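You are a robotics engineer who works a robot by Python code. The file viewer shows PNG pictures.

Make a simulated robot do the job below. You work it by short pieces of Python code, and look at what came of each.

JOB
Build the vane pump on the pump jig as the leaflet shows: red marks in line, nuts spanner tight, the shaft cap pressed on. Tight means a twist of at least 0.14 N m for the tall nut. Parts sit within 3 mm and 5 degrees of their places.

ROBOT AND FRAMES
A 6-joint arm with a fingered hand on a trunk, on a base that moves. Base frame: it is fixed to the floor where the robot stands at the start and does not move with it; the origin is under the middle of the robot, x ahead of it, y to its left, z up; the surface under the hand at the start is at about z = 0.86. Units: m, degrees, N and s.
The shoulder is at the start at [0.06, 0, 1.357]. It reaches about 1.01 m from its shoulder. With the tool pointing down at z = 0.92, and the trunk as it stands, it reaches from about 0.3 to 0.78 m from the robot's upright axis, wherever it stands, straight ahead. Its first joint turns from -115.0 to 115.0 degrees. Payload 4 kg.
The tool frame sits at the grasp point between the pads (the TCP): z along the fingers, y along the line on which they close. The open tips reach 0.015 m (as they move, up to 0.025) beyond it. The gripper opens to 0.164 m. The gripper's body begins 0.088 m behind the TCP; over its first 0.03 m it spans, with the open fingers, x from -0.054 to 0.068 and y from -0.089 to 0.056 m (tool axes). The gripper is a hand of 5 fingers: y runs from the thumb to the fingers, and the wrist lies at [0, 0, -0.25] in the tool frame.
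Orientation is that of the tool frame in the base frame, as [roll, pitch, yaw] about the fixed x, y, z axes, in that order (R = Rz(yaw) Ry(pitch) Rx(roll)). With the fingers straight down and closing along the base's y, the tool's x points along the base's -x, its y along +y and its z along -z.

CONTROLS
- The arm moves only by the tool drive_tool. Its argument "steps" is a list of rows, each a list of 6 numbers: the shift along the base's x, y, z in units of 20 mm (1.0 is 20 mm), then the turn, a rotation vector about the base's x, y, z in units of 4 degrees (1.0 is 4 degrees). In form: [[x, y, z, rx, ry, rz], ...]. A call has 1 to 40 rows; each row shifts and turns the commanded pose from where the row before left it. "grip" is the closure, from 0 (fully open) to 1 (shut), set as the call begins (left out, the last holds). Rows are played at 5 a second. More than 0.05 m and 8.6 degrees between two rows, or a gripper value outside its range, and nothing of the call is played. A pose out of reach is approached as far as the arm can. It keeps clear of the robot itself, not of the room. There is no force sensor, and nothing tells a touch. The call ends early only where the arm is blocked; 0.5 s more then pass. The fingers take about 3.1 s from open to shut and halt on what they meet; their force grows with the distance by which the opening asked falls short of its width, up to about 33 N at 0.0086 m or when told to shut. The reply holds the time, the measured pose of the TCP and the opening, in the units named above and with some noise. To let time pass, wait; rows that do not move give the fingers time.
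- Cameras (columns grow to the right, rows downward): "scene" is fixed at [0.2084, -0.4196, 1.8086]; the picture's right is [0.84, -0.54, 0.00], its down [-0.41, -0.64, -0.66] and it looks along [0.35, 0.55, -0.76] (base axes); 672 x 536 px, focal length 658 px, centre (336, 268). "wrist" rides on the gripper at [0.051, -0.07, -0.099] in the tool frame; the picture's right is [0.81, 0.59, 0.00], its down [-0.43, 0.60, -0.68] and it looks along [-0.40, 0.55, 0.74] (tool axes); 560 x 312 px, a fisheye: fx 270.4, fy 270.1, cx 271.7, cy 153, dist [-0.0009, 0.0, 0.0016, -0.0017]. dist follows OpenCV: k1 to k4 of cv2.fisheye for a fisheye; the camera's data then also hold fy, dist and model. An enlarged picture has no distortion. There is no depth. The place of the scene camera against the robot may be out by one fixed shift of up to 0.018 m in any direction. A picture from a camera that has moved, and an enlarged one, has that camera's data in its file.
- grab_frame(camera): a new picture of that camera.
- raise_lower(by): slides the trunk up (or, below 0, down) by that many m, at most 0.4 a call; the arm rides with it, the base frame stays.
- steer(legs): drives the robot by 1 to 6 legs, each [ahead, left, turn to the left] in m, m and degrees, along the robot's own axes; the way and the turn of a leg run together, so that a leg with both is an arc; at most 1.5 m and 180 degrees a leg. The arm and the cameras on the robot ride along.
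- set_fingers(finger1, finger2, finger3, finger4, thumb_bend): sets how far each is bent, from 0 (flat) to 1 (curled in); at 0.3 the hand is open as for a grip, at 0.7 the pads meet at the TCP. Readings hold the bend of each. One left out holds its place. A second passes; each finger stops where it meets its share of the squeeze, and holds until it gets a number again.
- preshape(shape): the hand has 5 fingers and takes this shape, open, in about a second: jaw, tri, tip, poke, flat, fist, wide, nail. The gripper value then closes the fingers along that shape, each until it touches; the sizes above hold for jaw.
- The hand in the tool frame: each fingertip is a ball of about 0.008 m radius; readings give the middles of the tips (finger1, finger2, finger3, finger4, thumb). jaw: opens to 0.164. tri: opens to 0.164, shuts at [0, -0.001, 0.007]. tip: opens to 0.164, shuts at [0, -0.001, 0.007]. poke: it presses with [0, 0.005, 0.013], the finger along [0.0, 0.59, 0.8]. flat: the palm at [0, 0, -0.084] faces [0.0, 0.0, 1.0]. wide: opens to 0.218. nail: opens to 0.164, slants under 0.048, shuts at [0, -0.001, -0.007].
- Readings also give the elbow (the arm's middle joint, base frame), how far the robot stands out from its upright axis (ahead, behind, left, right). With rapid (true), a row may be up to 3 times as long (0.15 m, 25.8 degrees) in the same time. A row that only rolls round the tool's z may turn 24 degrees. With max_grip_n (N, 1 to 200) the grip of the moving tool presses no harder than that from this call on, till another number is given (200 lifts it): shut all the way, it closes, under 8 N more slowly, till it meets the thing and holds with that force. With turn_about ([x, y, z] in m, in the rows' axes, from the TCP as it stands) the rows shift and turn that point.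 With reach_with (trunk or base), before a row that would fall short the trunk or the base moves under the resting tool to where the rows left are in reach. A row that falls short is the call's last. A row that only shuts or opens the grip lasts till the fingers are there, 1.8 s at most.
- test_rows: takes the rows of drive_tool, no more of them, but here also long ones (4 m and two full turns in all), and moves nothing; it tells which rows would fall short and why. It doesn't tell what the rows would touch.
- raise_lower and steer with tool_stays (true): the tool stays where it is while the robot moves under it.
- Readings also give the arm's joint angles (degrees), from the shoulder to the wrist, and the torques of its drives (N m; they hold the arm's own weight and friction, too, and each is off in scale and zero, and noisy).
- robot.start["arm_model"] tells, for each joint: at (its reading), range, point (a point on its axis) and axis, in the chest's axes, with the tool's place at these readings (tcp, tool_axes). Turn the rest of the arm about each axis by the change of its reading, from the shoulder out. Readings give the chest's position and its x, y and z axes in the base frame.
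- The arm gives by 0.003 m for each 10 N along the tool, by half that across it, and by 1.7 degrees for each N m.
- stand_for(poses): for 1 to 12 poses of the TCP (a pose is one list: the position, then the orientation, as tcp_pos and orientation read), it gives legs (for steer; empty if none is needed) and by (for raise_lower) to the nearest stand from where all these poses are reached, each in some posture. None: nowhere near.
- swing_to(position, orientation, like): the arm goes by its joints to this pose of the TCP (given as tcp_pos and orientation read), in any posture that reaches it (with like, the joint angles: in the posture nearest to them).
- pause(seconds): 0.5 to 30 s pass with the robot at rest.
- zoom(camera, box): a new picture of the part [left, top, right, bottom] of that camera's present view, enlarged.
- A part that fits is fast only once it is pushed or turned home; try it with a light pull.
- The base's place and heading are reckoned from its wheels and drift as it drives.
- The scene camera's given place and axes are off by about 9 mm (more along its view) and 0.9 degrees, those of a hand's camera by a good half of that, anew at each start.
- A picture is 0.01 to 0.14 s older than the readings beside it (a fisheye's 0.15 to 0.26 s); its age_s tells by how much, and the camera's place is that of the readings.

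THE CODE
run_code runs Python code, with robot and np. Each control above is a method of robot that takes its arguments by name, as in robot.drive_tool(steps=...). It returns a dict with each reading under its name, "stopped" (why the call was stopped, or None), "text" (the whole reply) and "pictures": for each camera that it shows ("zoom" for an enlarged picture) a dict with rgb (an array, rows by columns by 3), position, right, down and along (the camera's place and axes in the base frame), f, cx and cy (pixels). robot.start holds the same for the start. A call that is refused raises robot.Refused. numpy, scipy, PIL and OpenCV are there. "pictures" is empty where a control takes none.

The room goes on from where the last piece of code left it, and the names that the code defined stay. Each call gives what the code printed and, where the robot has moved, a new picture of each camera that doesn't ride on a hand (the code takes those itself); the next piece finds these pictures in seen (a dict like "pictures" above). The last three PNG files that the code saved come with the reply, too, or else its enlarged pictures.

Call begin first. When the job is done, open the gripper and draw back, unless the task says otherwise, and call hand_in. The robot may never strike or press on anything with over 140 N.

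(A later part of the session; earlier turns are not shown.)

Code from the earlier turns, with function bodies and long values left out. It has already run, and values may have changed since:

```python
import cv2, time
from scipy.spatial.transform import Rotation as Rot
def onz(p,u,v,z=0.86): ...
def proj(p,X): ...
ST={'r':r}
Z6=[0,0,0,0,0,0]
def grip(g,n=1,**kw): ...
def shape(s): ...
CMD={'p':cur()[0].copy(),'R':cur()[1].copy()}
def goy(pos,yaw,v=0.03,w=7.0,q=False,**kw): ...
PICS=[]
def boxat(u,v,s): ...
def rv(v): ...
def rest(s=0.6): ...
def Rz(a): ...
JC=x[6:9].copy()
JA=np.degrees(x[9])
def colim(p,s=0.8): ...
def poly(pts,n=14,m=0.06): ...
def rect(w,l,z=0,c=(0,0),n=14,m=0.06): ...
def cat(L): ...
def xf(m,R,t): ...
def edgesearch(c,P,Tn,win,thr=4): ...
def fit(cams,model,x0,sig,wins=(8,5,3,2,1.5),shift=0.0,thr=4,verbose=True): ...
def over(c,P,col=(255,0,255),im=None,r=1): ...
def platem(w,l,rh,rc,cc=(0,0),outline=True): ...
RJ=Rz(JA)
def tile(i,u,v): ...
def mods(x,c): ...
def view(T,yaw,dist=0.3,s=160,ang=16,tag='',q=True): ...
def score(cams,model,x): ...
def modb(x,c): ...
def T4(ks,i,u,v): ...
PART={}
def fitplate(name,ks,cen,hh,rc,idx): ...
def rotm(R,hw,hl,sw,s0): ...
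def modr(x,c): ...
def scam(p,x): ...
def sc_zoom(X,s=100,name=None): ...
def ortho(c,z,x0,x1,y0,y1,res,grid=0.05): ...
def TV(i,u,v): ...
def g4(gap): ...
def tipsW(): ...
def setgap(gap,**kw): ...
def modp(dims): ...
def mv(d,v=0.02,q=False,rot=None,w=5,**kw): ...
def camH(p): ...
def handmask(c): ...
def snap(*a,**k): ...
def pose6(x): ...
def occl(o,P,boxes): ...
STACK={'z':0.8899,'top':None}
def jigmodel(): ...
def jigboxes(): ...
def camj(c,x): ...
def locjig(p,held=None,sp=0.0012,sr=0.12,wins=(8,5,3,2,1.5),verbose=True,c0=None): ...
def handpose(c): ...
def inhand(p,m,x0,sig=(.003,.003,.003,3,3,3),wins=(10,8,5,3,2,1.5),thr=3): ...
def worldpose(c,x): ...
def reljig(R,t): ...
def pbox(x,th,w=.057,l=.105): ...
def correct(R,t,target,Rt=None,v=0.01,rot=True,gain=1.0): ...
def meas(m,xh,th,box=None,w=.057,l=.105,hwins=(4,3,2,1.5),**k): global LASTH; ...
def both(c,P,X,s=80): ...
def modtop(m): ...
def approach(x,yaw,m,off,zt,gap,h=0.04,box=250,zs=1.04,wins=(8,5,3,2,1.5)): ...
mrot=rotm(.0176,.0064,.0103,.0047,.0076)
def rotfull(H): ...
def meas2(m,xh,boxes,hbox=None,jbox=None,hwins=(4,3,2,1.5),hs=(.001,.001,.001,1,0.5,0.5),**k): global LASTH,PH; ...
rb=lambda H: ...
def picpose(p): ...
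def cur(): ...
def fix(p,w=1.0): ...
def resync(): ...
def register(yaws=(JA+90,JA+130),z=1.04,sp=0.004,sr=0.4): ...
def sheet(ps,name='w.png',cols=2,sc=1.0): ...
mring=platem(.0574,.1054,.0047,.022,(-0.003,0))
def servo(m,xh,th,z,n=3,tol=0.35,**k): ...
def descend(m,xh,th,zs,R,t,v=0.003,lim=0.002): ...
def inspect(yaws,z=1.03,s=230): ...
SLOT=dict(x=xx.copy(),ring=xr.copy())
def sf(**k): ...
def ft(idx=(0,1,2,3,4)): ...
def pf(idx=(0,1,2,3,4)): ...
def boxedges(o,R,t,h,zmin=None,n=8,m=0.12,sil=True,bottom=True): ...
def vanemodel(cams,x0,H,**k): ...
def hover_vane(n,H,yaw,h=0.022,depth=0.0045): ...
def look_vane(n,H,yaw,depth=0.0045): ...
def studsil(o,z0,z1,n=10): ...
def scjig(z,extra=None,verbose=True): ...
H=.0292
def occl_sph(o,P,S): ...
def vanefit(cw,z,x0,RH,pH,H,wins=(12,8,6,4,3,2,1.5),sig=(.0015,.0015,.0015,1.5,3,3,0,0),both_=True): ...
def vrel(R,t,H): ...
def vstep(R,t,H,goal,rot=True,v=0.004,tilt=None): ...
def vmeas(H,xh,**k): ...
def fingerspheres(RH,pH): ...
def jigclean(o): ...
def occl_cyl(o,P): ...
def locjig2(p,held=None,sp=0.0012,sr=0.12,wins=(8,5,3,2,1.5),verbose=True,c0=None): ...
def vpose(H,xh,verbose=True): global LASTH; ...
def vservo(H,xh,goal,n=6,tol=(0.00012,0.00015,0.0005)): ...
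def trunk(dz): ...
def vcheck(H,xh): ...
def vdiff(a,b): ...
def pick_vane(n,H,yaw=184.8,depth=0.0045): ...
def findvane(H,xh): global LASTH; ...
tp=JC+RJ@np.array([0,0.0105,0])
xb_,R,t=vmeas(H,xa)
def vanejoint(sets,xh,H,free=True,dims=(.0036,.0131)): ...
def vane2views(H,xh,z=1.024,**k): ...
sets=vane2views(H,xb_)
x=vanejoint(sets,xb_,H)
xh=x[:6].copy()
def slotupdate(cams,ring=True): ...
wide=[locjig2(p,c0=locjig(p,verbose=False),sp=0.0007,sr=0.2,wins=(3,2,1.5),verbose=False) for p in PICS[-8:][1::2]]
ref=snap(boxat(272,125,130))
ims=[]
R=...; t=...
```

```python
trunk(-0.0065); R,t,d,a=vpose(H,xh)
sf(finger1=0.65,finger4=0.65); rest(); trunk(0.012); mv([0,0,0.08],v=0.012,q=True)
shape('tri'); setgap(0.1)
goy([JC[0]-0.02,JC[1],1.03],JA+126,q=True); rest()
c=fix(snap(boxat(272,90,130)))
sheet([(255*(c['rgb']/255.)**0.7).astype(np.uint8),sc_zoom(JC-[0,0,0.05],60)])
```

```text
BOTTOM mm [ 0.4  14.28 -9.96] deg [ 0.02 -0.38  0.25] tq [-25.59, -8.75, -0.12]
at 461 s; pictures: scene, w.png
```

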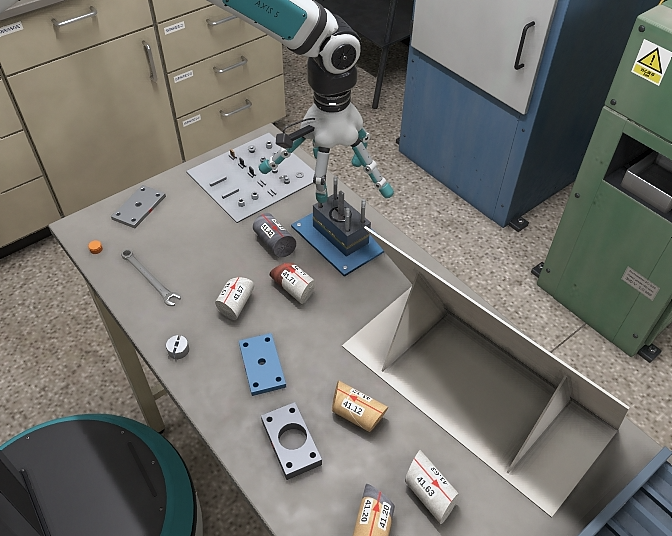

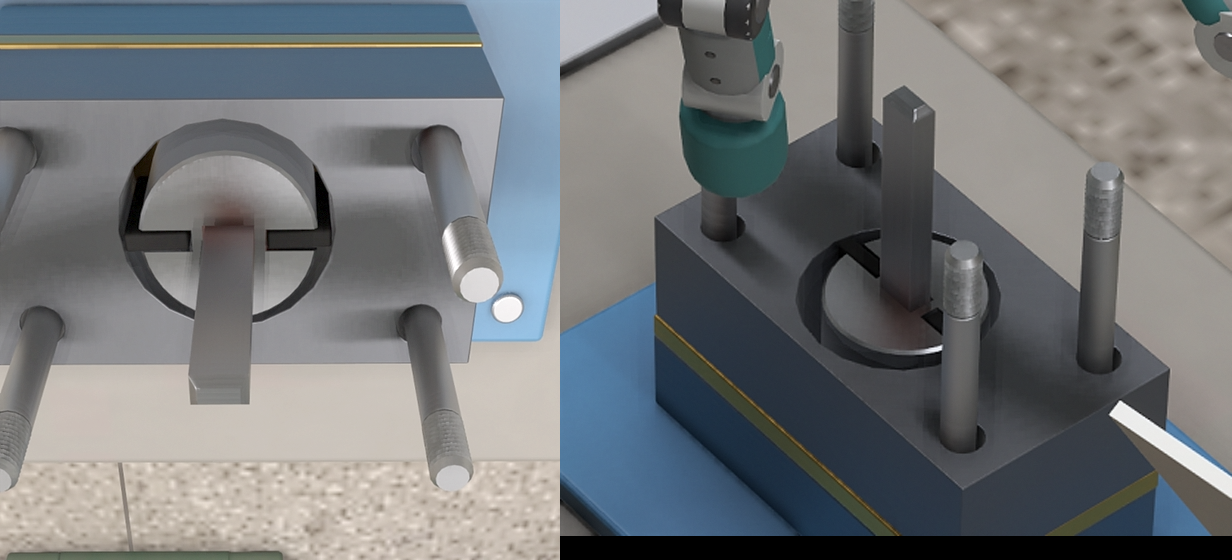

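```python
mgrey=platem(.0574,.1054,.0048,.0068)
x=PART['grey']; d,xx=approach(x,x[3]+90,mgrey,(-0.005,0),0.8785,0.076,h=0.03,box=290); print(tipsW())
```

```text
fit [  0.4285   0.6118   0.8698 -59.8548] n 174/188 med 0.24 inl 0.90
shift [ -1.3279  -9.4856 -30.3647] yaw err -0.07603612382557401
[[0.5058 0.6939 0.9157]
 [0.4715 0.5915 0.9015]
 [0.4258 0.5629 0.9023]
 [0.3169 0.5841 0.917 ]
 [0.4068 0.6488 0.9013]]
at 469 s; pictures: scene, w.png
```

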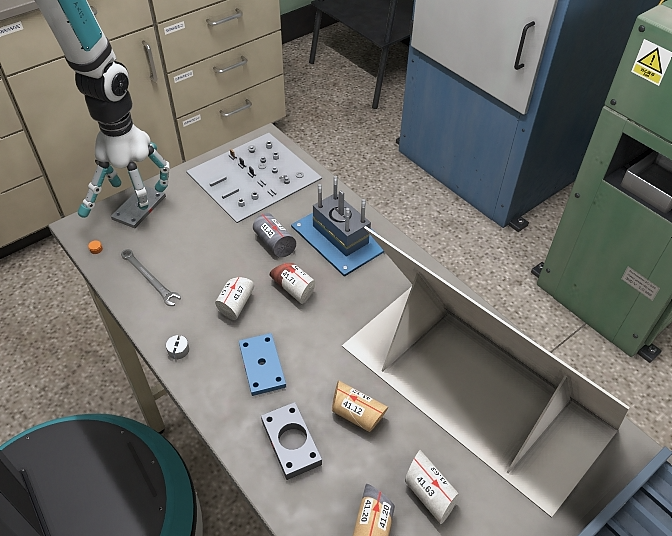

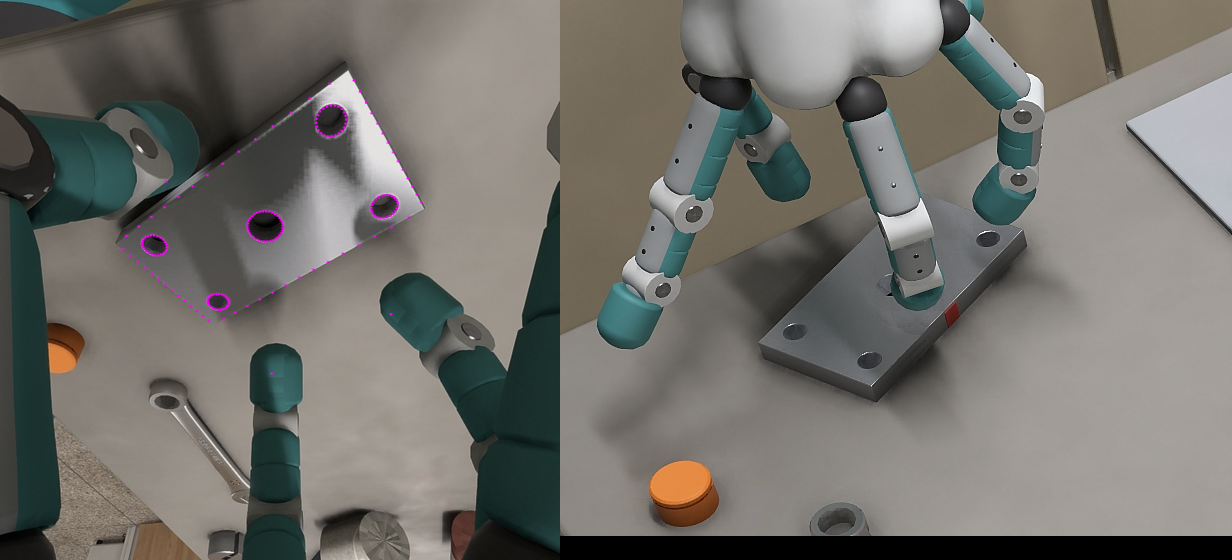

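```python
def sync(g=1.0):
    p,R=cur(); CMD['p']=CMD['p']+g*(p-CMD['p']); CMD['R']=rv(g*Rot.from_matrix(R@CMD['R'].T).as_rotvec())@CMD['R']
_goy=goy
def goy(pos,yaw,v=0.03,w=7.0,q=False,**kw):
    sync(0.7); return _goy(pos,yaw,v,w,q,**kw)
sync(); mv(d+[0,0,0.002],v=0.006)
def tq(n=3):
    L=[rest(0.5)['joint torques'] for i in range(n)]; return np.mean(L,0).round(2)
for i in range(5):
    print(ST['r']['tcp_pos'][2],tq(),np.array(ST['r']['fingertips'])[[1,2,4],2]); trunk(-0.0012)
print(ST['r']['tcp_pos'][2],tq(),np.array(ST['r']['fingertips'])[[1,2,4],2])
sheet([snap(boxat(272,140,290)),sc_zoom(CMD['p'],70)])
```

```text
t 470.5 p [0.4289, 0.6082, 0.8835] o [-180.0, -0.1, 30.6] gap 0.0753 res [-0.6 -0.7  1.7 -0.1  0.1 -0.1] J7 88.9 
0.8835 [  0.51 -18.75   0.49  -3.38   0.35  -0.15   0.21] [0.007  0.0062 0.0072]
0.8829 [  0.47 -18.73   0.37  -3.44   0.35  -0.14   0.24] [0.007  0.0062 0.0072]
0.8802 [  0.64 -18.51   0.4   -3.47   0.36  -0.13   0.23] [0.007  0.0062 0.0072]
0.8798 [  0.57 -18.66   0.51  -3.29   0.36  -0.12   0.24] [0.007  0.0062 0.0072]
0.8786 [  0.59 -18.68   0.42  -3.4    0.35  -0.14   0.22] [0.007  0.0062 0.0072]
0.8775 [  0.5  -18.56   0.43  -3.4    0.35  -0.13   0.24] [0.007  0.0062 0.0072]
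at 483 s; pictures: scene, w.png
```

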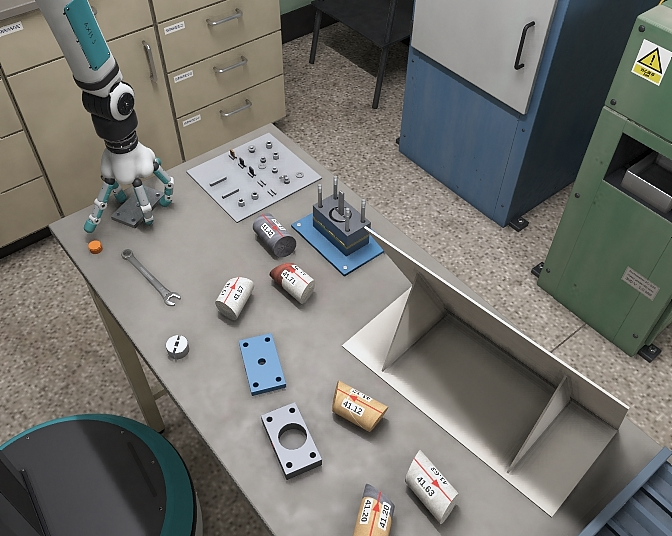

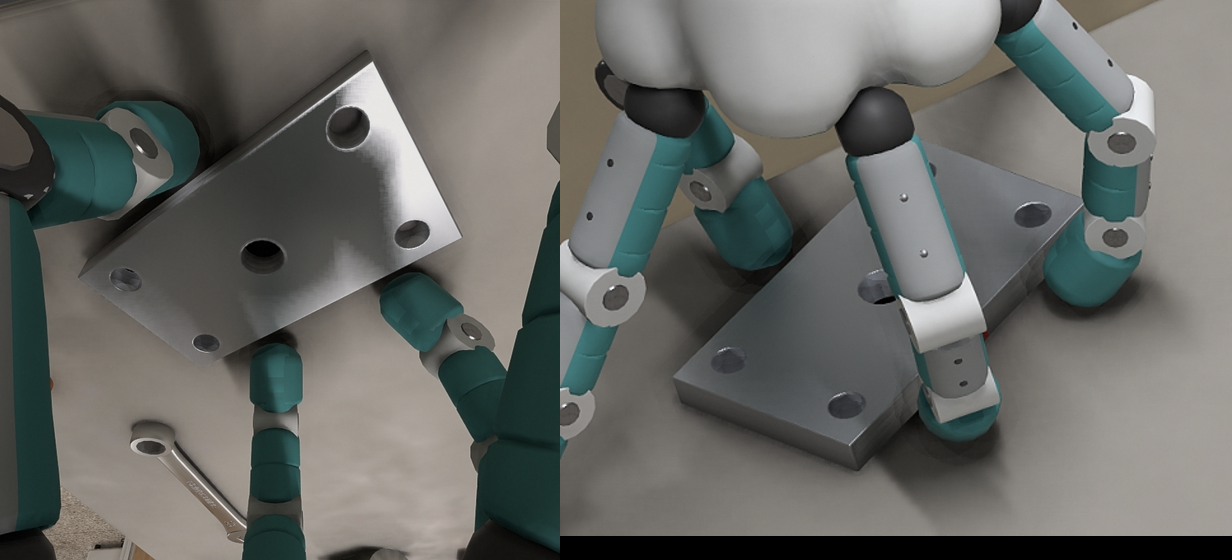

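```python
t0=tq()
for i in range(5):
    trunk(-0.001); t1=tq(2); print(ST['r']['tcp_pos'][2],t1,np.array(ST['r']['fingertips'])[[1,2,4],2])
    if t1[1]-t0[1]>0.8: break
p=snap(boxat(272,140,290)); xh=inhand(p,mgrey,[-0.005,0,-0.005,0,0,0]); sheet([p],sc=0.5)
```

```text
0.8772 [  0.43 -18.72   0.24  -3.42   0.36  -0.15   0.24] [0.0059 0.0062 0.0072]
0.8764 [  0.61 -17.86   0.4   -3.29   0.34  -0.13   0.25] [0.0059 0.007  0.0072]
in hand mm [-4.76 -0.23 -5.64] deg [-0.29 -0.13  0.04] n 181/188 med 0.25 inl 0.78 sd [0.04 0.02 0.06] [0.04 0.07 0.08]
at 488 s; pictures: scene, w.png
```

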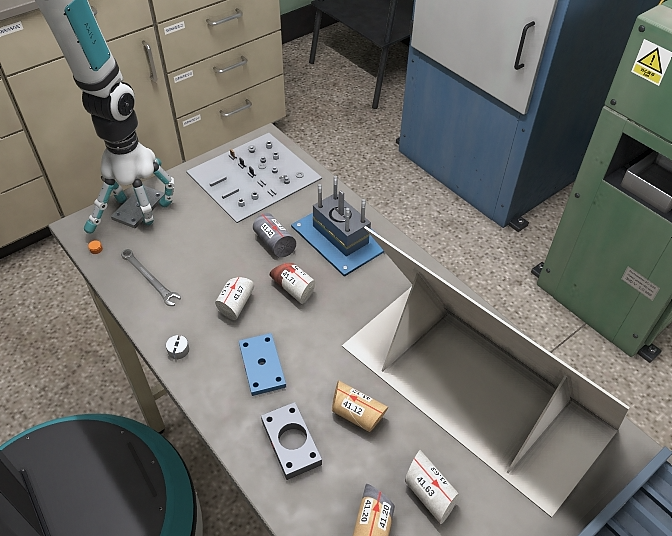

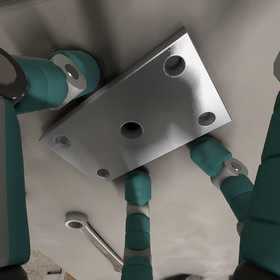

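```python
r=grip(1.0,n=6,max_grip_n=18); r=rest(0.8); print(r['finger_gap']); pf()
mv([0,0,0.03],v=0.005); r=rest(1.0); print(r['finger_gap']); pf()
p=snap(boxat(272,140,290)); xh=inhand(p,mgrey,xh)
sheet([over(camH(p),xf(mgrey,*pose6(xh))[0],r=0.7),sc_zoom(CMD['p'],90)['rgb']],sc=0.8)
```

```text
0.06
bend [0.17, 0.57, 0.57, 0.17, 0.54] [ 99.8 -32.7   0.5] [20.3 29.2  5.4] [-19.4  29.2   5.6] [-99.  -33.3  -0.1] [  0.5 -38.9   5.9]
t 491.7 p [0.4304, 0.609, 0.9043] o [179.9, -0.2, 30.7] gap 0.0599 res [ 0.9  0.1  0.5 -0.1 -0.1 -0. ] J7 89.0 
0.06
bend [0.17, 0.57, 0.57, 0.17, 0.54] [ 99.8 -32.7   0.5] [20.3 28.   6.6] [-20.3  28.    5.2] [-99.  -33.3  -0.1] [ -0.2 -40.    6.1]
in hand mm [-6.26  0.12 -5.33] deg [-0.06  0.33  0.16] n 170/188 med 0.27 inl 0.82 sd [0.04 0.02 0.06] [0.04 0.07 0.08]
at 493 s; pictures: scene, w.png
```

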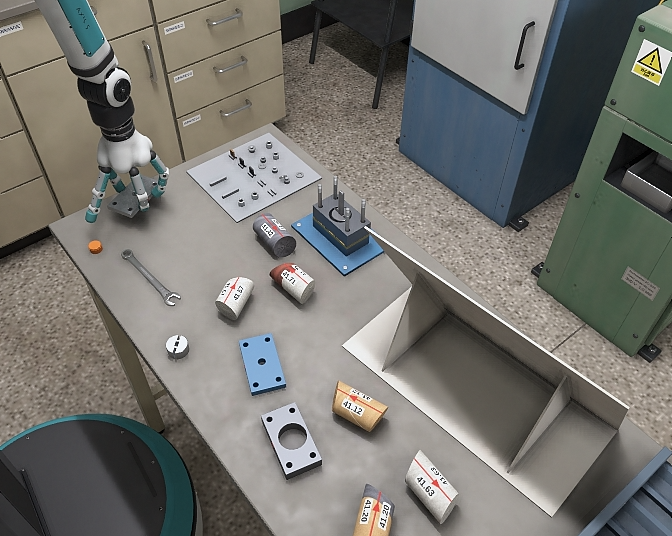

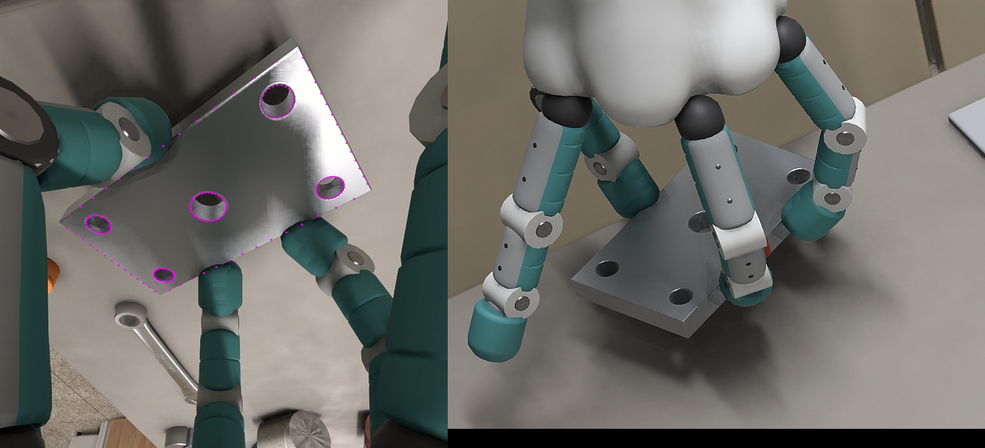

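```python
mv([0,0,1.03-CMD['p'][2]],v=0.012,q=True)
goy([JC[0]+0.006,JC[1],1.02],JA+90,v=0.018,w=5,q=True)
xh,c,R,t=servo(mgrey,xh,.008,0.014,n=3,tol=0.5)
both(c,xf(mgrey,R,t)[0],JC+[0,0,0.0],90)
```

```text
in hand mm [-7.49  0.26 -5.52] deg [-0.38  0.1  -0.48] n 166/188 med 0.24 inl 0.80 sd [0.04 0.02 0.06] [0.04 0.06 0.08]
jig d(mm) [-1.4  -0.62 -0.11] deg [ 0.02  0.01 -0.11] n 57/108 med 0.24 inl 0.82 sd [0.31 0.33 0.14]
  REL mm [-4.36 -0.74 34.46] deg [-0.29 -0.49 -0.91]  hand-CMD [-2.8 -0.8  0.9] tq [-28.15, -10.44, -0.12]
in hand mm [-7.42  0.27 -5.67] deg [-0.43 -0.09 -0.51] n 168/188 med 0.24 inl 0.82 sd [0.03 0.02 0.06] [0.04 0.06 0.09]
jig d(mm) [ 0.51  0.21 -0.16] deg [ 0.03 -0.04 -0.13] n 63/108 med 0.20 inl 0.83 sd [0.28 0.28 0.12]
  REL mm [ 0.93  0.21 14.52] deg [-0.22 -0.02  0.36]  hand-CMD [-2.  -0.4  1.6] tq [-28.53, -10.37, -0.04]
in hand mm [-7.45  0.27 -5.76] deg [-0.37 -0.57 -0.4 ] n 164/188 med 0.24 inl 0.79 sd [0.03 0.02 0.06] [0.04 0.06 0.09]
jig d(mm) [-0.03  0.65  0.45] deg [ 0.05 -0.02 -0.16] n 63/108 med 0.25 inl 0.73 sd [0.27 0.28 0.12]
  REL mm [ 0.5  -0.41 14.04] deg [-0.26 -0.14 -0.11]  hand-CMD [-1.4 -0.9  1.7] tq [-27.88, -10.8, 0.0]
in hand mm [-7.74  0.73 -5.33] deg [-0.36 -0.63 -0.28] n 173/188 med 0.33 inl 0.72 sd [0.04 0.02 0.06] [0.05 0.08 0.09]
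jig d(mm) [-0.61  0.16 -0.23] deg [ 0.04 -0.   -0.07] n 58/107 med 0.20 inl 0.76 sd [0.27 0.28 0.13]
  REL mm [-1.15  1.04 14.88] deg [-0.1  0.3 -0.1]  hand-CMD [-2.3 -0.3  2.1] tq [-27.99, -10.53, 0.02]
at 505 s; pictures: scene, w.png
```

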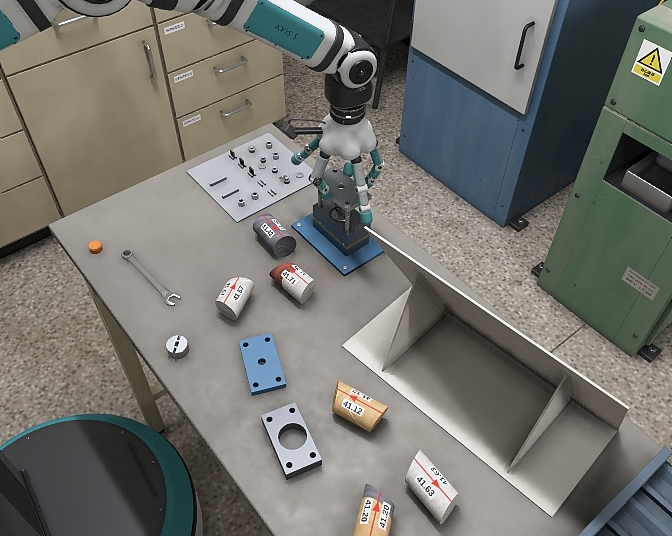

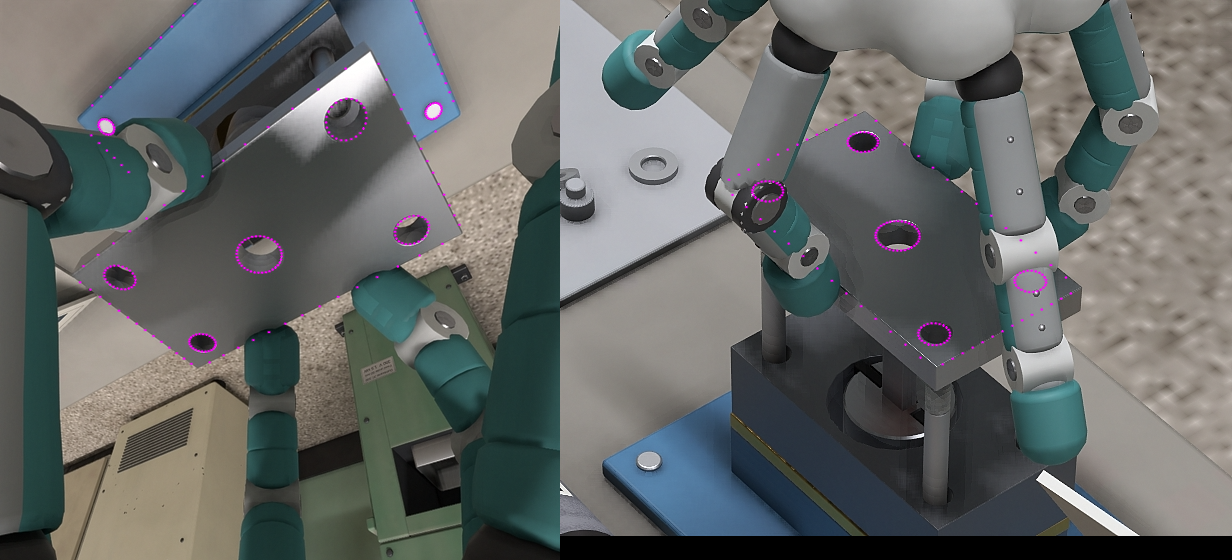

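```python
mv([0.0007,-0.0006,0],q=True); xh,c,R,t=meas(mgrey,xh,.008)
def tdescend(m,xh,th,zs,R,t,lim=0.002,step=0.005):
    for z in zs:
        d,a=reljig(R,t); x0=xh.copy(); dz=z-d[2]; n=int(np.ceil(abs(dz)/step))
        for i in range(n): trunk(dz/n)
        xh,c,R,t=meas(m,xh,th)
        if xh[2]-x0[2]>lim or np.abs(xh[4:]-x0[4:]).max()>2 or abs(reljig(R,t)[0][2]-z)>0.003: print('HALT'); break
    return xh,c,R,t
d,a=reljig(R,t)
if np.hypot(*d[:2])<0.0011:
    xh,c,R,t=tdescend(mgrey,xh,.008,[0.002,-0.006],R,t)
both(c,xf(mgrey,R,t)[0],JC+[0,0,0.0],90)
```

```text
in hand mm [-7.89  0.69 -5.15] deg [-0.18 -0.37 -0.39] n 170/188 med 0.34 inl 0.74 sd [0.04 0.02 0.06] [0.04 0.08 0.09]
jig d(mm) [-0.57  1.03 -0.35] deg [ 0.05 -0.01 -0.05] n 62/108 med 0.18 inl 0.85 sd [0.27 0.28 0.12]
  REL mm [-0.59  0.48 14.58] deg [0.18 0.22 0.09]  hand-CMD [-2.3 -0.2  1.6] tq [-28.17, -10.83, 0.02]
in hand mm [-7.62  0.64 -5.4 ] deg [-0.21 -0.08 -0.06] n 176/188 med 0.32 inl 0.80 sd [0.04 0.02 0.06] [0.04 0.07 0.08]
jig d(mm) [-0.84  0.42  0.87] deg [-0.1  -0.21 -0.14] n 64/124 med 0.27 inl 0.84 sd [0.12 0.08 0.13]
  REL mm [-0.55  0.87  1.27] deg [0.31 0.43 0.06]  hand-CMD [-2.5  0.2  1.2] tq [-28.06, -10.72, 0.01]
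in hand mm [-7.77  0.66 -5.32] deg [-0.11 -0.26 -0.27] n 157/188 med 0.30 inl 0.76 sd [0.04 0.02 0.06] [0.04 0.08 0.09]
jig d(mm) [-1.25  2.16  0.35] deg [-0.1  -0.   -0.01] n 137/204 med 0.41 inl 0.80 sd [0.04 0.03 0.05]
  REL mm [-0.46  1.17 -5.48] deg [0.14 0.47 0.21]  hand-CMD [-2.3  0.5  1.6] tq [-28.0, -10.68, 0.0]
at 511 s; pictures: scene, w.png
```

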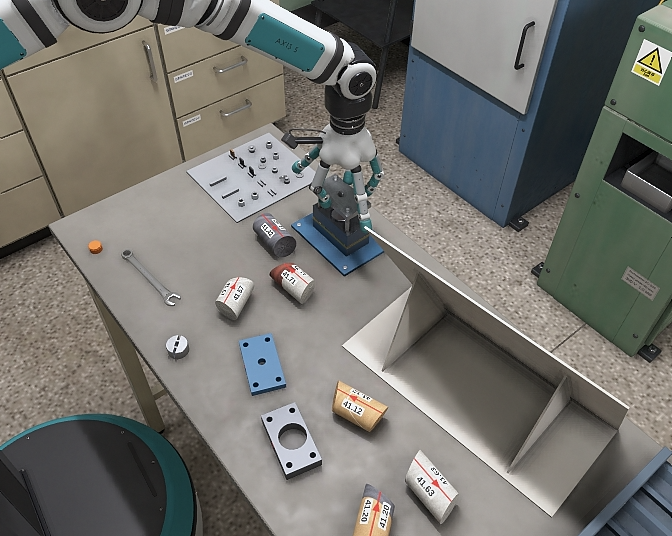

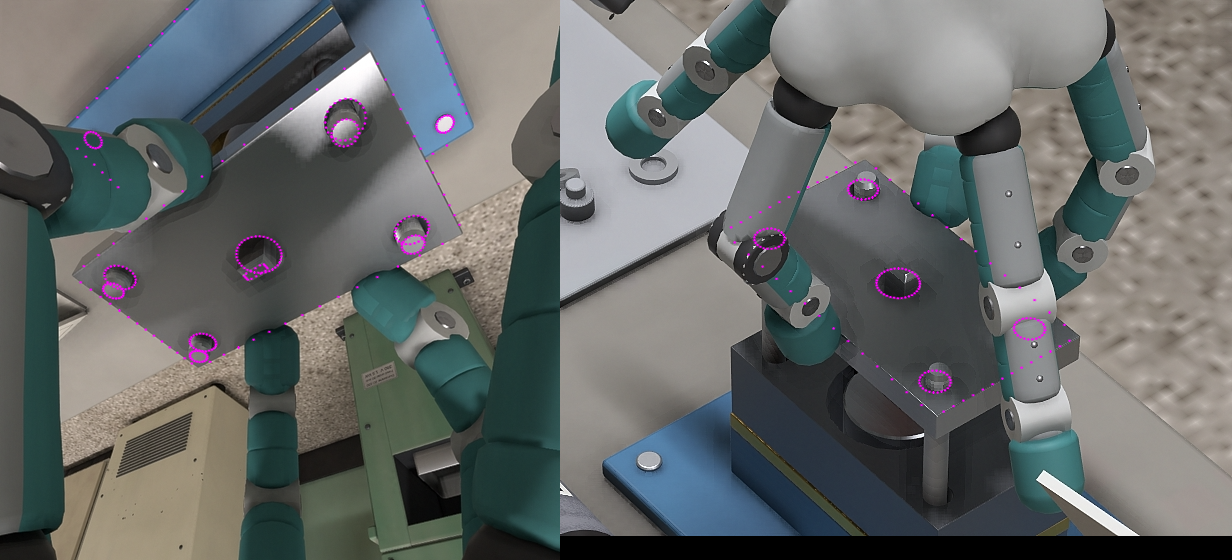

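```python
mv([0.0003,-0.0007,-0.02],v=0.004,q=True); xh,c,R,t=meas(mgrey,xh,.008)
xh,c,R,t=descend(mgrey,xh,.008,[-0.044],R,t)
trunk(-0.003); print(tq(1))
setgap(0.08); rest(); trunk(0.032); mv([0,0,0.06],v=0.015,q=True); STACK['z']=0.934
cs=inspect([JA+90,JA+150],z=1.04)
xg,inf=fit(cs,modtop(mgrey),[JC[0],JC[1],0.934,JA],[.001,.001,.002,1],wins=(5,4,3,2,1.5)); print(RJ.T@(xg[:3]-JC), ST['r']['trunk travel left (down, up)'])
sheet([over(cs[0],modtop(mgrey)(xg,c)[0],r=0.6),sc_zoom(JC-[0,0,0.05],70)])
```

```text
in hand mm [-7.81  0.65 -5.36] deg [-0.17 -0.04 -0.21] n 139/188 med 0.28 inl 0.81 sd [0.04 0.02 0.07] [0.04 0.08 0.1 ]
jig d(mm) [-1.33  0.75  0.27] deg [-0.04  0.01  0.05] n 120/204 med 0.33 inl 0.78 sd [0.03 0.02 0.04]
  REL mm [ -0.4    0.02 -25.41] deg [0.38 0.47 0.15]  hand-CMD [-2.4  0.1  1.7] tq [-28.31, -10.62, -0.01]
in hand mm [-7.46  0.78 -5.28] deg [-0.27 -0.37 -0.05] n 137/188 med 0.31 inl 0.80 sd [0.04 0.02 0.07] [0.05 0.08 0.11]
jig d(mm) [-0.33  0.86  0.66] deg [-0.05 -0.09  0.17] n 113/204 med 0.31 inl 0.73 sd [0.03 0.02 0.03]
  REL mm [ -0.38  -0.44 -44.09] deg [0.02 0.48 0.19]  hand-CMD [-2.9 -0.5  1.6] tq [-27.64, -10.36, -0.12]
[  0.53 -23.59   0.33  -8.4    0.34  -0.04   0.25]
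jig d(mm) [ 0.26  1.2  -0.35] deg [-0.18 -0.04 -0.01] n 120/206 med 0.41 inl 0.71 sd [0.07 0.06 0.09]
jig d(mm) [-0.36  1.09 -0.65] deg [0.05 0.08 0.09] n 124/213 med 0.32 inl 0.74 sd [0.07 0.05 0.08]
fit [0.7253 0.3134 0.936  4.8893] n 249/376 med 0.36 inl 0.71
[-0.0004 -0.0009 -0.0449] [-0.887, 0.103]
at 525 s; pictures: scene, w.png
```

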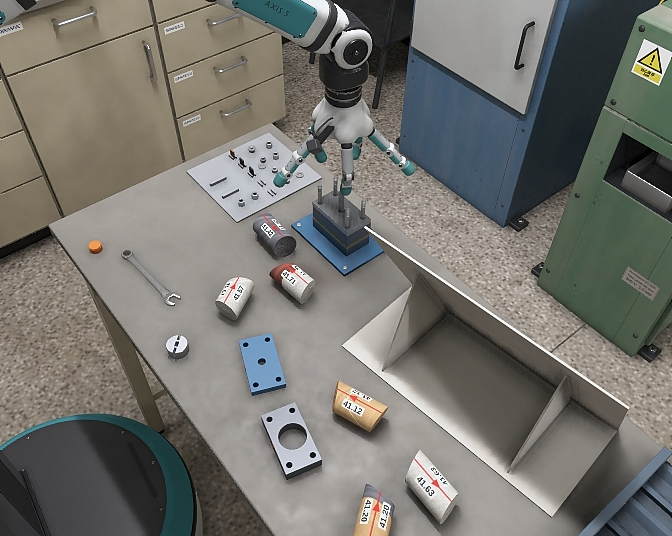

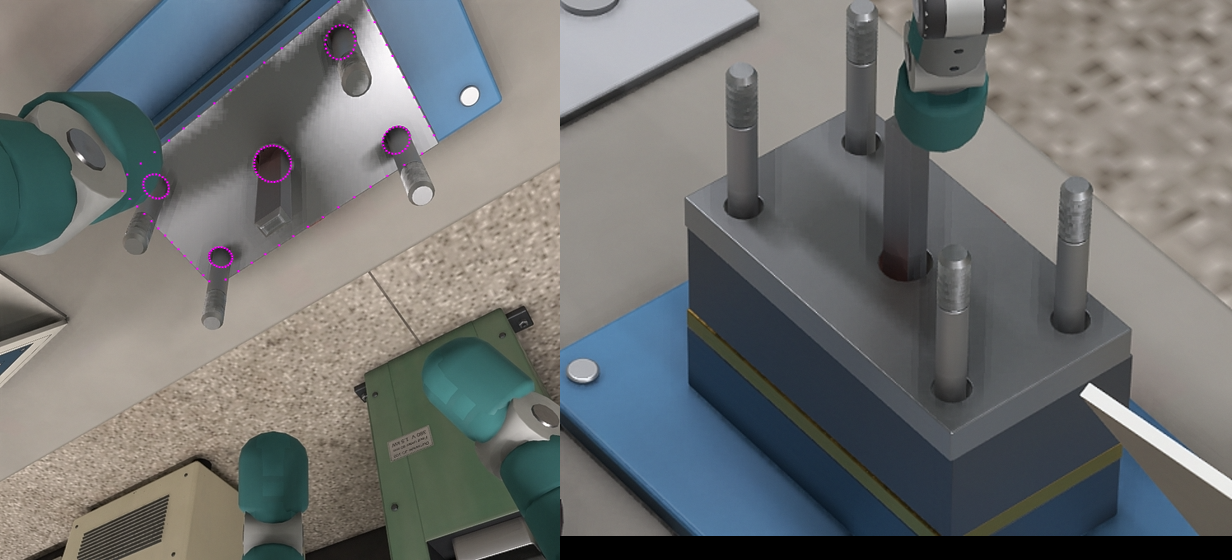

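```python
STACK['z']=0.936
x=PART['rot2']; goy([0.5,0.33,1.05],80,q=True); d,xx=approach(x,x[3]+90,mrot,(0,0),0.8805,0.055,box=200)
assert np.abs(d[:2]).max()<0.008
sync(); mv(d,v=0.008); r=robot.drive_tool(steps=[Z6],max_grip_n=15); sf(finger2=0.7,finger3=0.7,thumb_bend=0.7); r=rest(0.8); pf()
mv([0,0,0.05],v=0.008); r=rest(); pf()
p=snap(boxat(272,130,170)); xh=inhand(p,mrot,[0,0,0.0,0,0,0])
sheet([over(camH(p),xf(mrot,*pose6(xh))[0],r=0.7),sc_zoom(CMD['p'],110)['rgb']],name='b.png')
```

```text
fit [  0.3435   0.2458   0.881  -40.8384] n 53/68 med 0.19 inl 0.94
shift [  1.4157  -1.6277 -38.7047] yaw err -0.06602265601036095
t 534.7 p [0.3439, 0.2457, 0.8817] o [-179.8, 0.1, 49.3] gap 0.0549 res [ 0.3 -0.8  1.1 -0.1  0.1  0.2] J7 10.2 
bend [0.0, 0.57, 0.56, 0.0, 0.7] [112.  -36.2 -11.2] [18.4 25.3 12.9] [-18.8  27.   12.5] [-113.3  -37.6  -10.9] [  0.6 -13.3   8.4]
t 538.9 p [0.3423, 0.246, 0.9309] o [-179.8, 0.1, 49.2] gap 0.102 res [-1.3 -0.5  0.3 -0.1  0.1  0.1] J7 12.1 
bend [0.0, 0.58, 0.54, 0.0, 0.69] [112.  -36.2 -11.2] [20.4 19.7 11.6] [-24.3  27.8  12.7] [-113.3  -37.6  -10.9] [ 0.3 -8.7  6.6]
in hand mm [-3.06 -0.5   2.81] deg [-2.01 -2.46 -0.62] n 12/68 med 0.10 inl 0.75 sd [0.26 0.18 0.38] [0.43 0.46 0.42]
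at 540 s; pictures: scene, w.png, b.png
```

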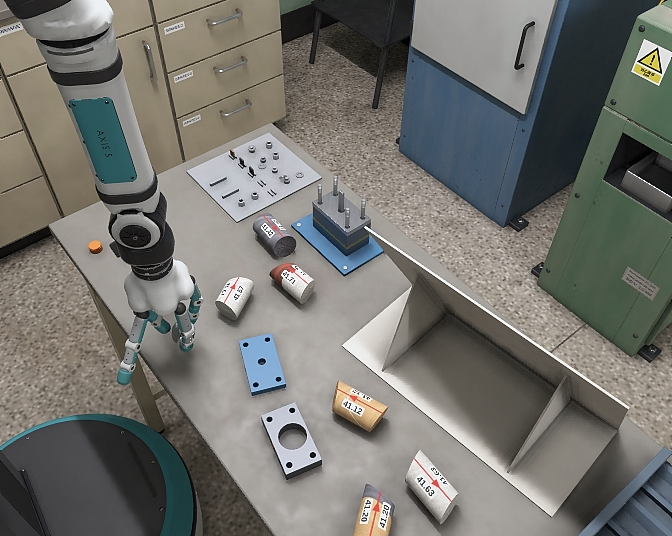

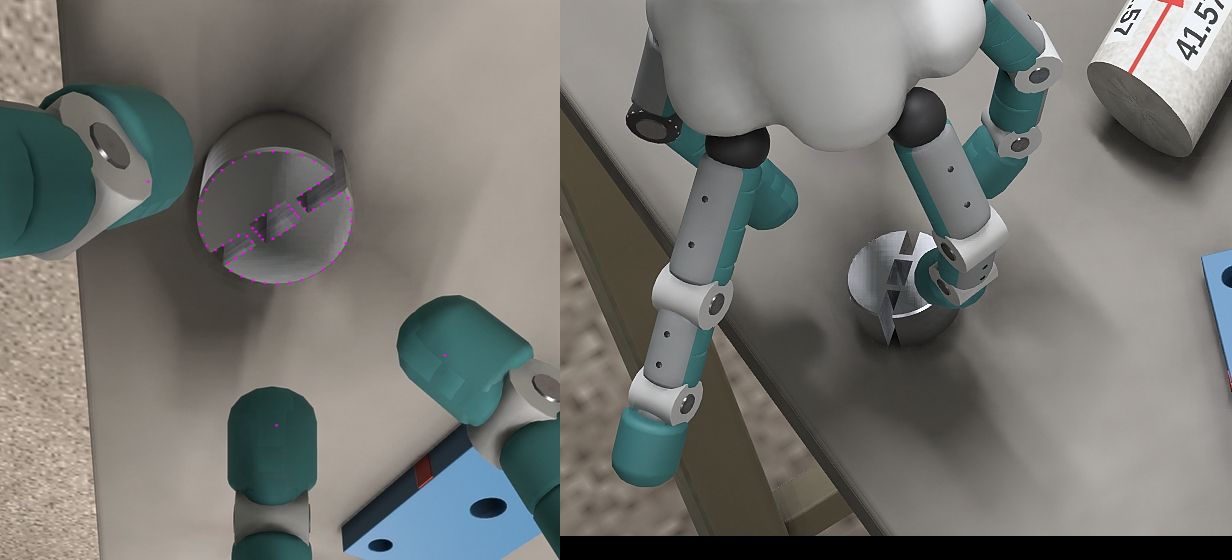

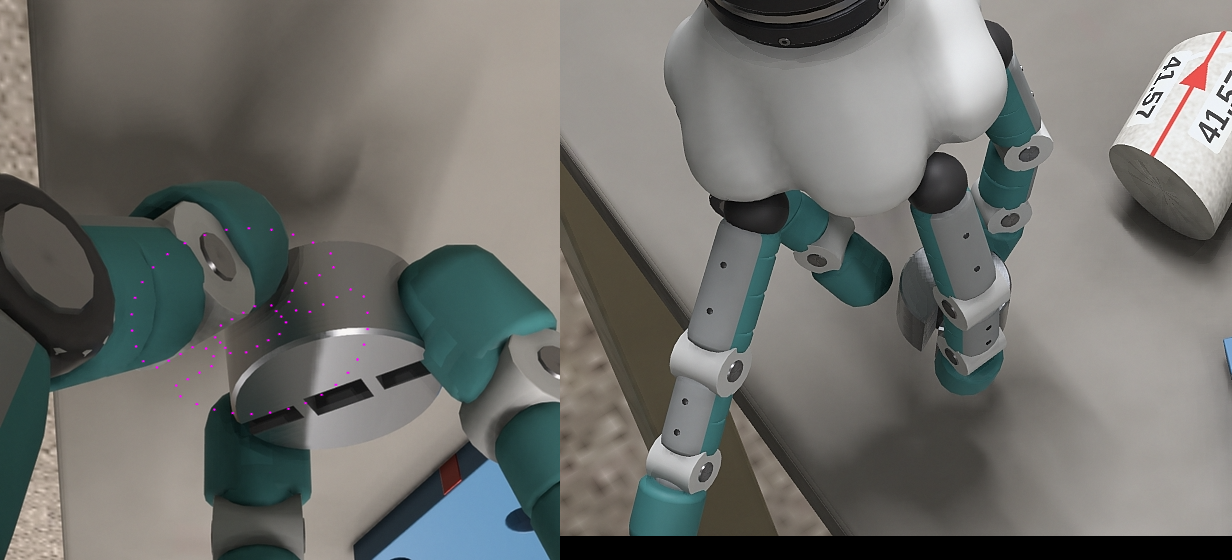

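```python
for i in range(8): trunk(-0.005)
print(ST['r']['tcp_pos'],tq(1)); pf()
p=snap(boxat(272,150,200)); sheet([p,sc_zoom(CMD['p'],70)['rgb']])
```

```text
[0.3425, 0.2468, 0.8912] [  0.52 -15.17   0.42  -2.02   0.35  -0.13   0.21]
bend [0.0, 0.58, 0.54, 0.0, 0.69] [112.  -36.2 -11.2] [20.2 19.8 12. ] [-24.3  27.8  12.7] [-113.3  -37.6  -10.9] [ 0.3 -8.7  6.6]
at 545 s; pictures: scene, w.png
```

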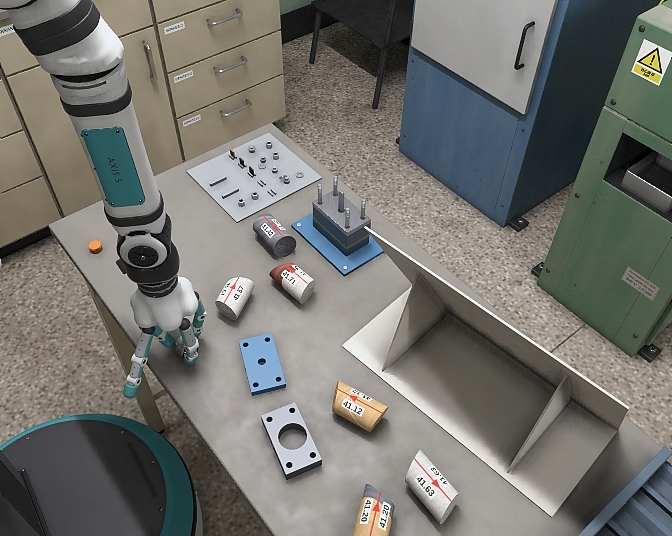

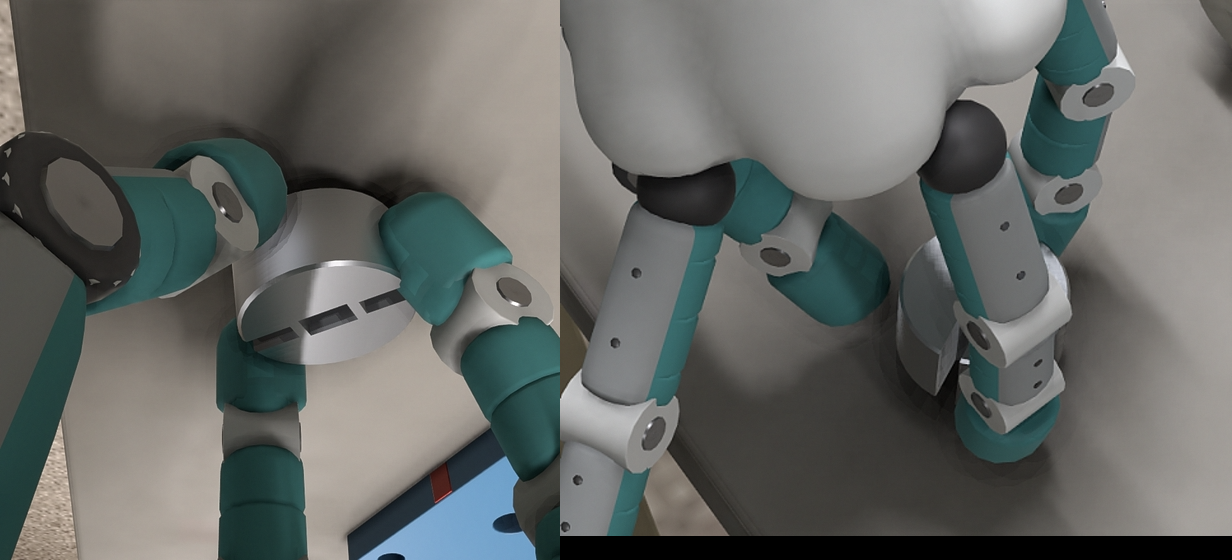

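```python
t0=tq(2)
for i in range(6):
    trunk(-0.0015); t1=tq(1); print(ST['r']['tcp_pos'][2],t1[1]-t0[1])
    if t1[1]-t0[1]>0.6: break
a=snap(boxat(272,150,200))
sf(thumb_bend=0.55); sf(finger2=0.48,finger3=0.48); rest(); pf()
b=snap(boxat(272,150,200)); sheet([a,b,sc_zoom(CMD['p'],70)['rgb']],cols=3,sc=0.8)
```

```text
0.8892 0.3100000000000005
0.8881 0.4400000000000013
0.8863 0.6400000000000006
bend [0.0, 0.52, 0.47, 0.0, 0.55] [112.  -36.2 -11.2] [26.8 36.6  8. ] [-31.6  42.8  10.9] [-113.3  -37.6  -10.9] [ -0.2 -38.7   6.6]
at 553 s; pictures: scene, w.png
```

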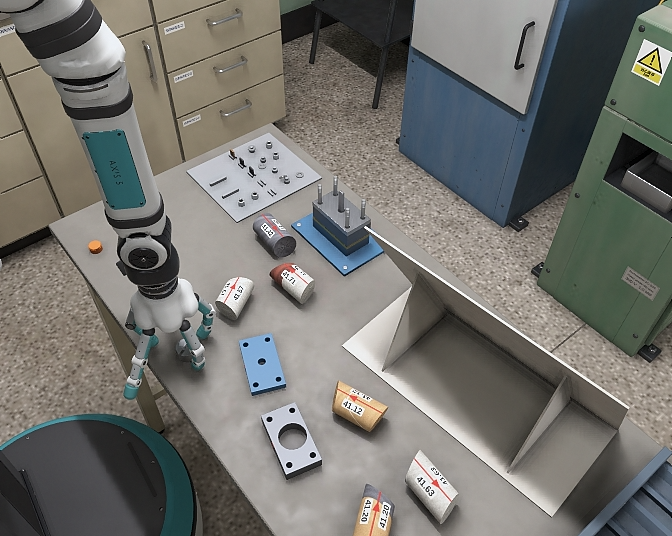

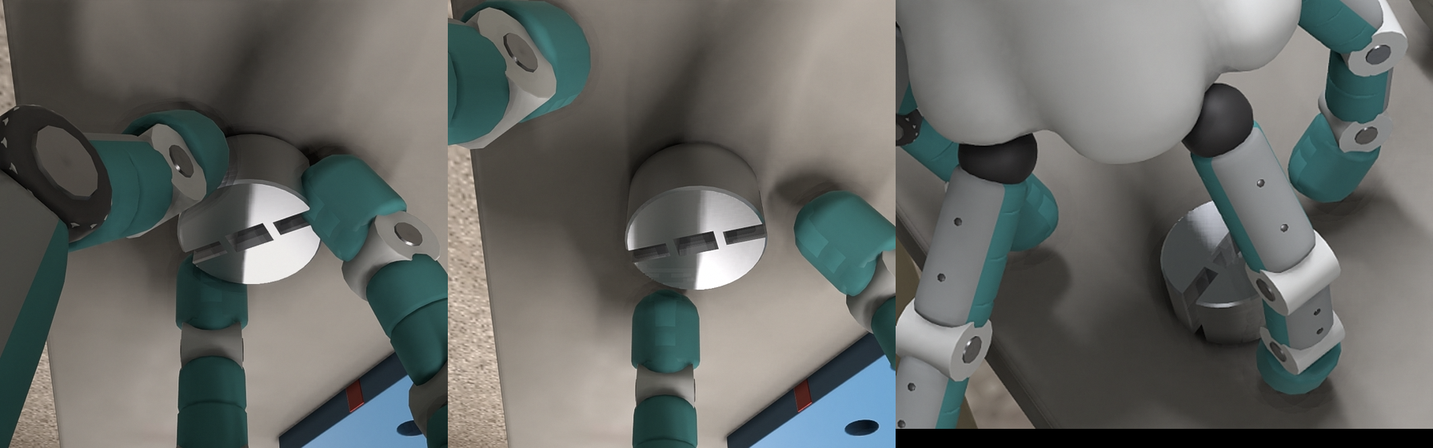

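```python
trunk(0.045); shape('tri'); setgap(0.07); rest(); sync()
cb=fix(b); u=lambda x,y:(cb,(x/0.8-560),y/0.8)
X=onz(*u(697,240),0.8805); A=onz(*u(635,254),0.8805); B=onz(*u(762,231),0.8805); ang=np.degrees(np.arctan2(*(B-A)[[1,0]]))-90; print(X,ang)
c=fix(snap(boxat(272,130,200)))
xx,inf=fit([cb,c],modtop(mrot),[*X,ang],[.002,.002,.0005,4],wins=(10,6,4,3,2,1.5),shift=0.0005)
xx[3]=(xx[3]+90)%180-90; PART['rot2b']=xx
d,xx=approach(xx,xx[3]+90,mrot,(0,0),0.8805,0.055,box=200,zs=0.93); print(tipsW())
```

```text
[0.3544 0.2321 0.8805] -62.695225701812625
fit [  0.3538   0.2311   0.8807 -61.5513] n 125/136 med 0.10 inl 0.98
fit [  0.3536   0.2298   0.8806 -61.5262] n 48/68 med 0.17 inl 0.92
shift [  2.389   -0.3982 -39.3399] yaw err 0.02511982125239598
[[0.4334 0.3146 0.9285]
 [0.387  0.2154 0.9133]
 [0.3503 0.1956 0.9147]
 [0.2389 0.2086 0.9303]
 [0.3372 0.262  0.9136]]
at 562 s; pictures: scene, w.png
```

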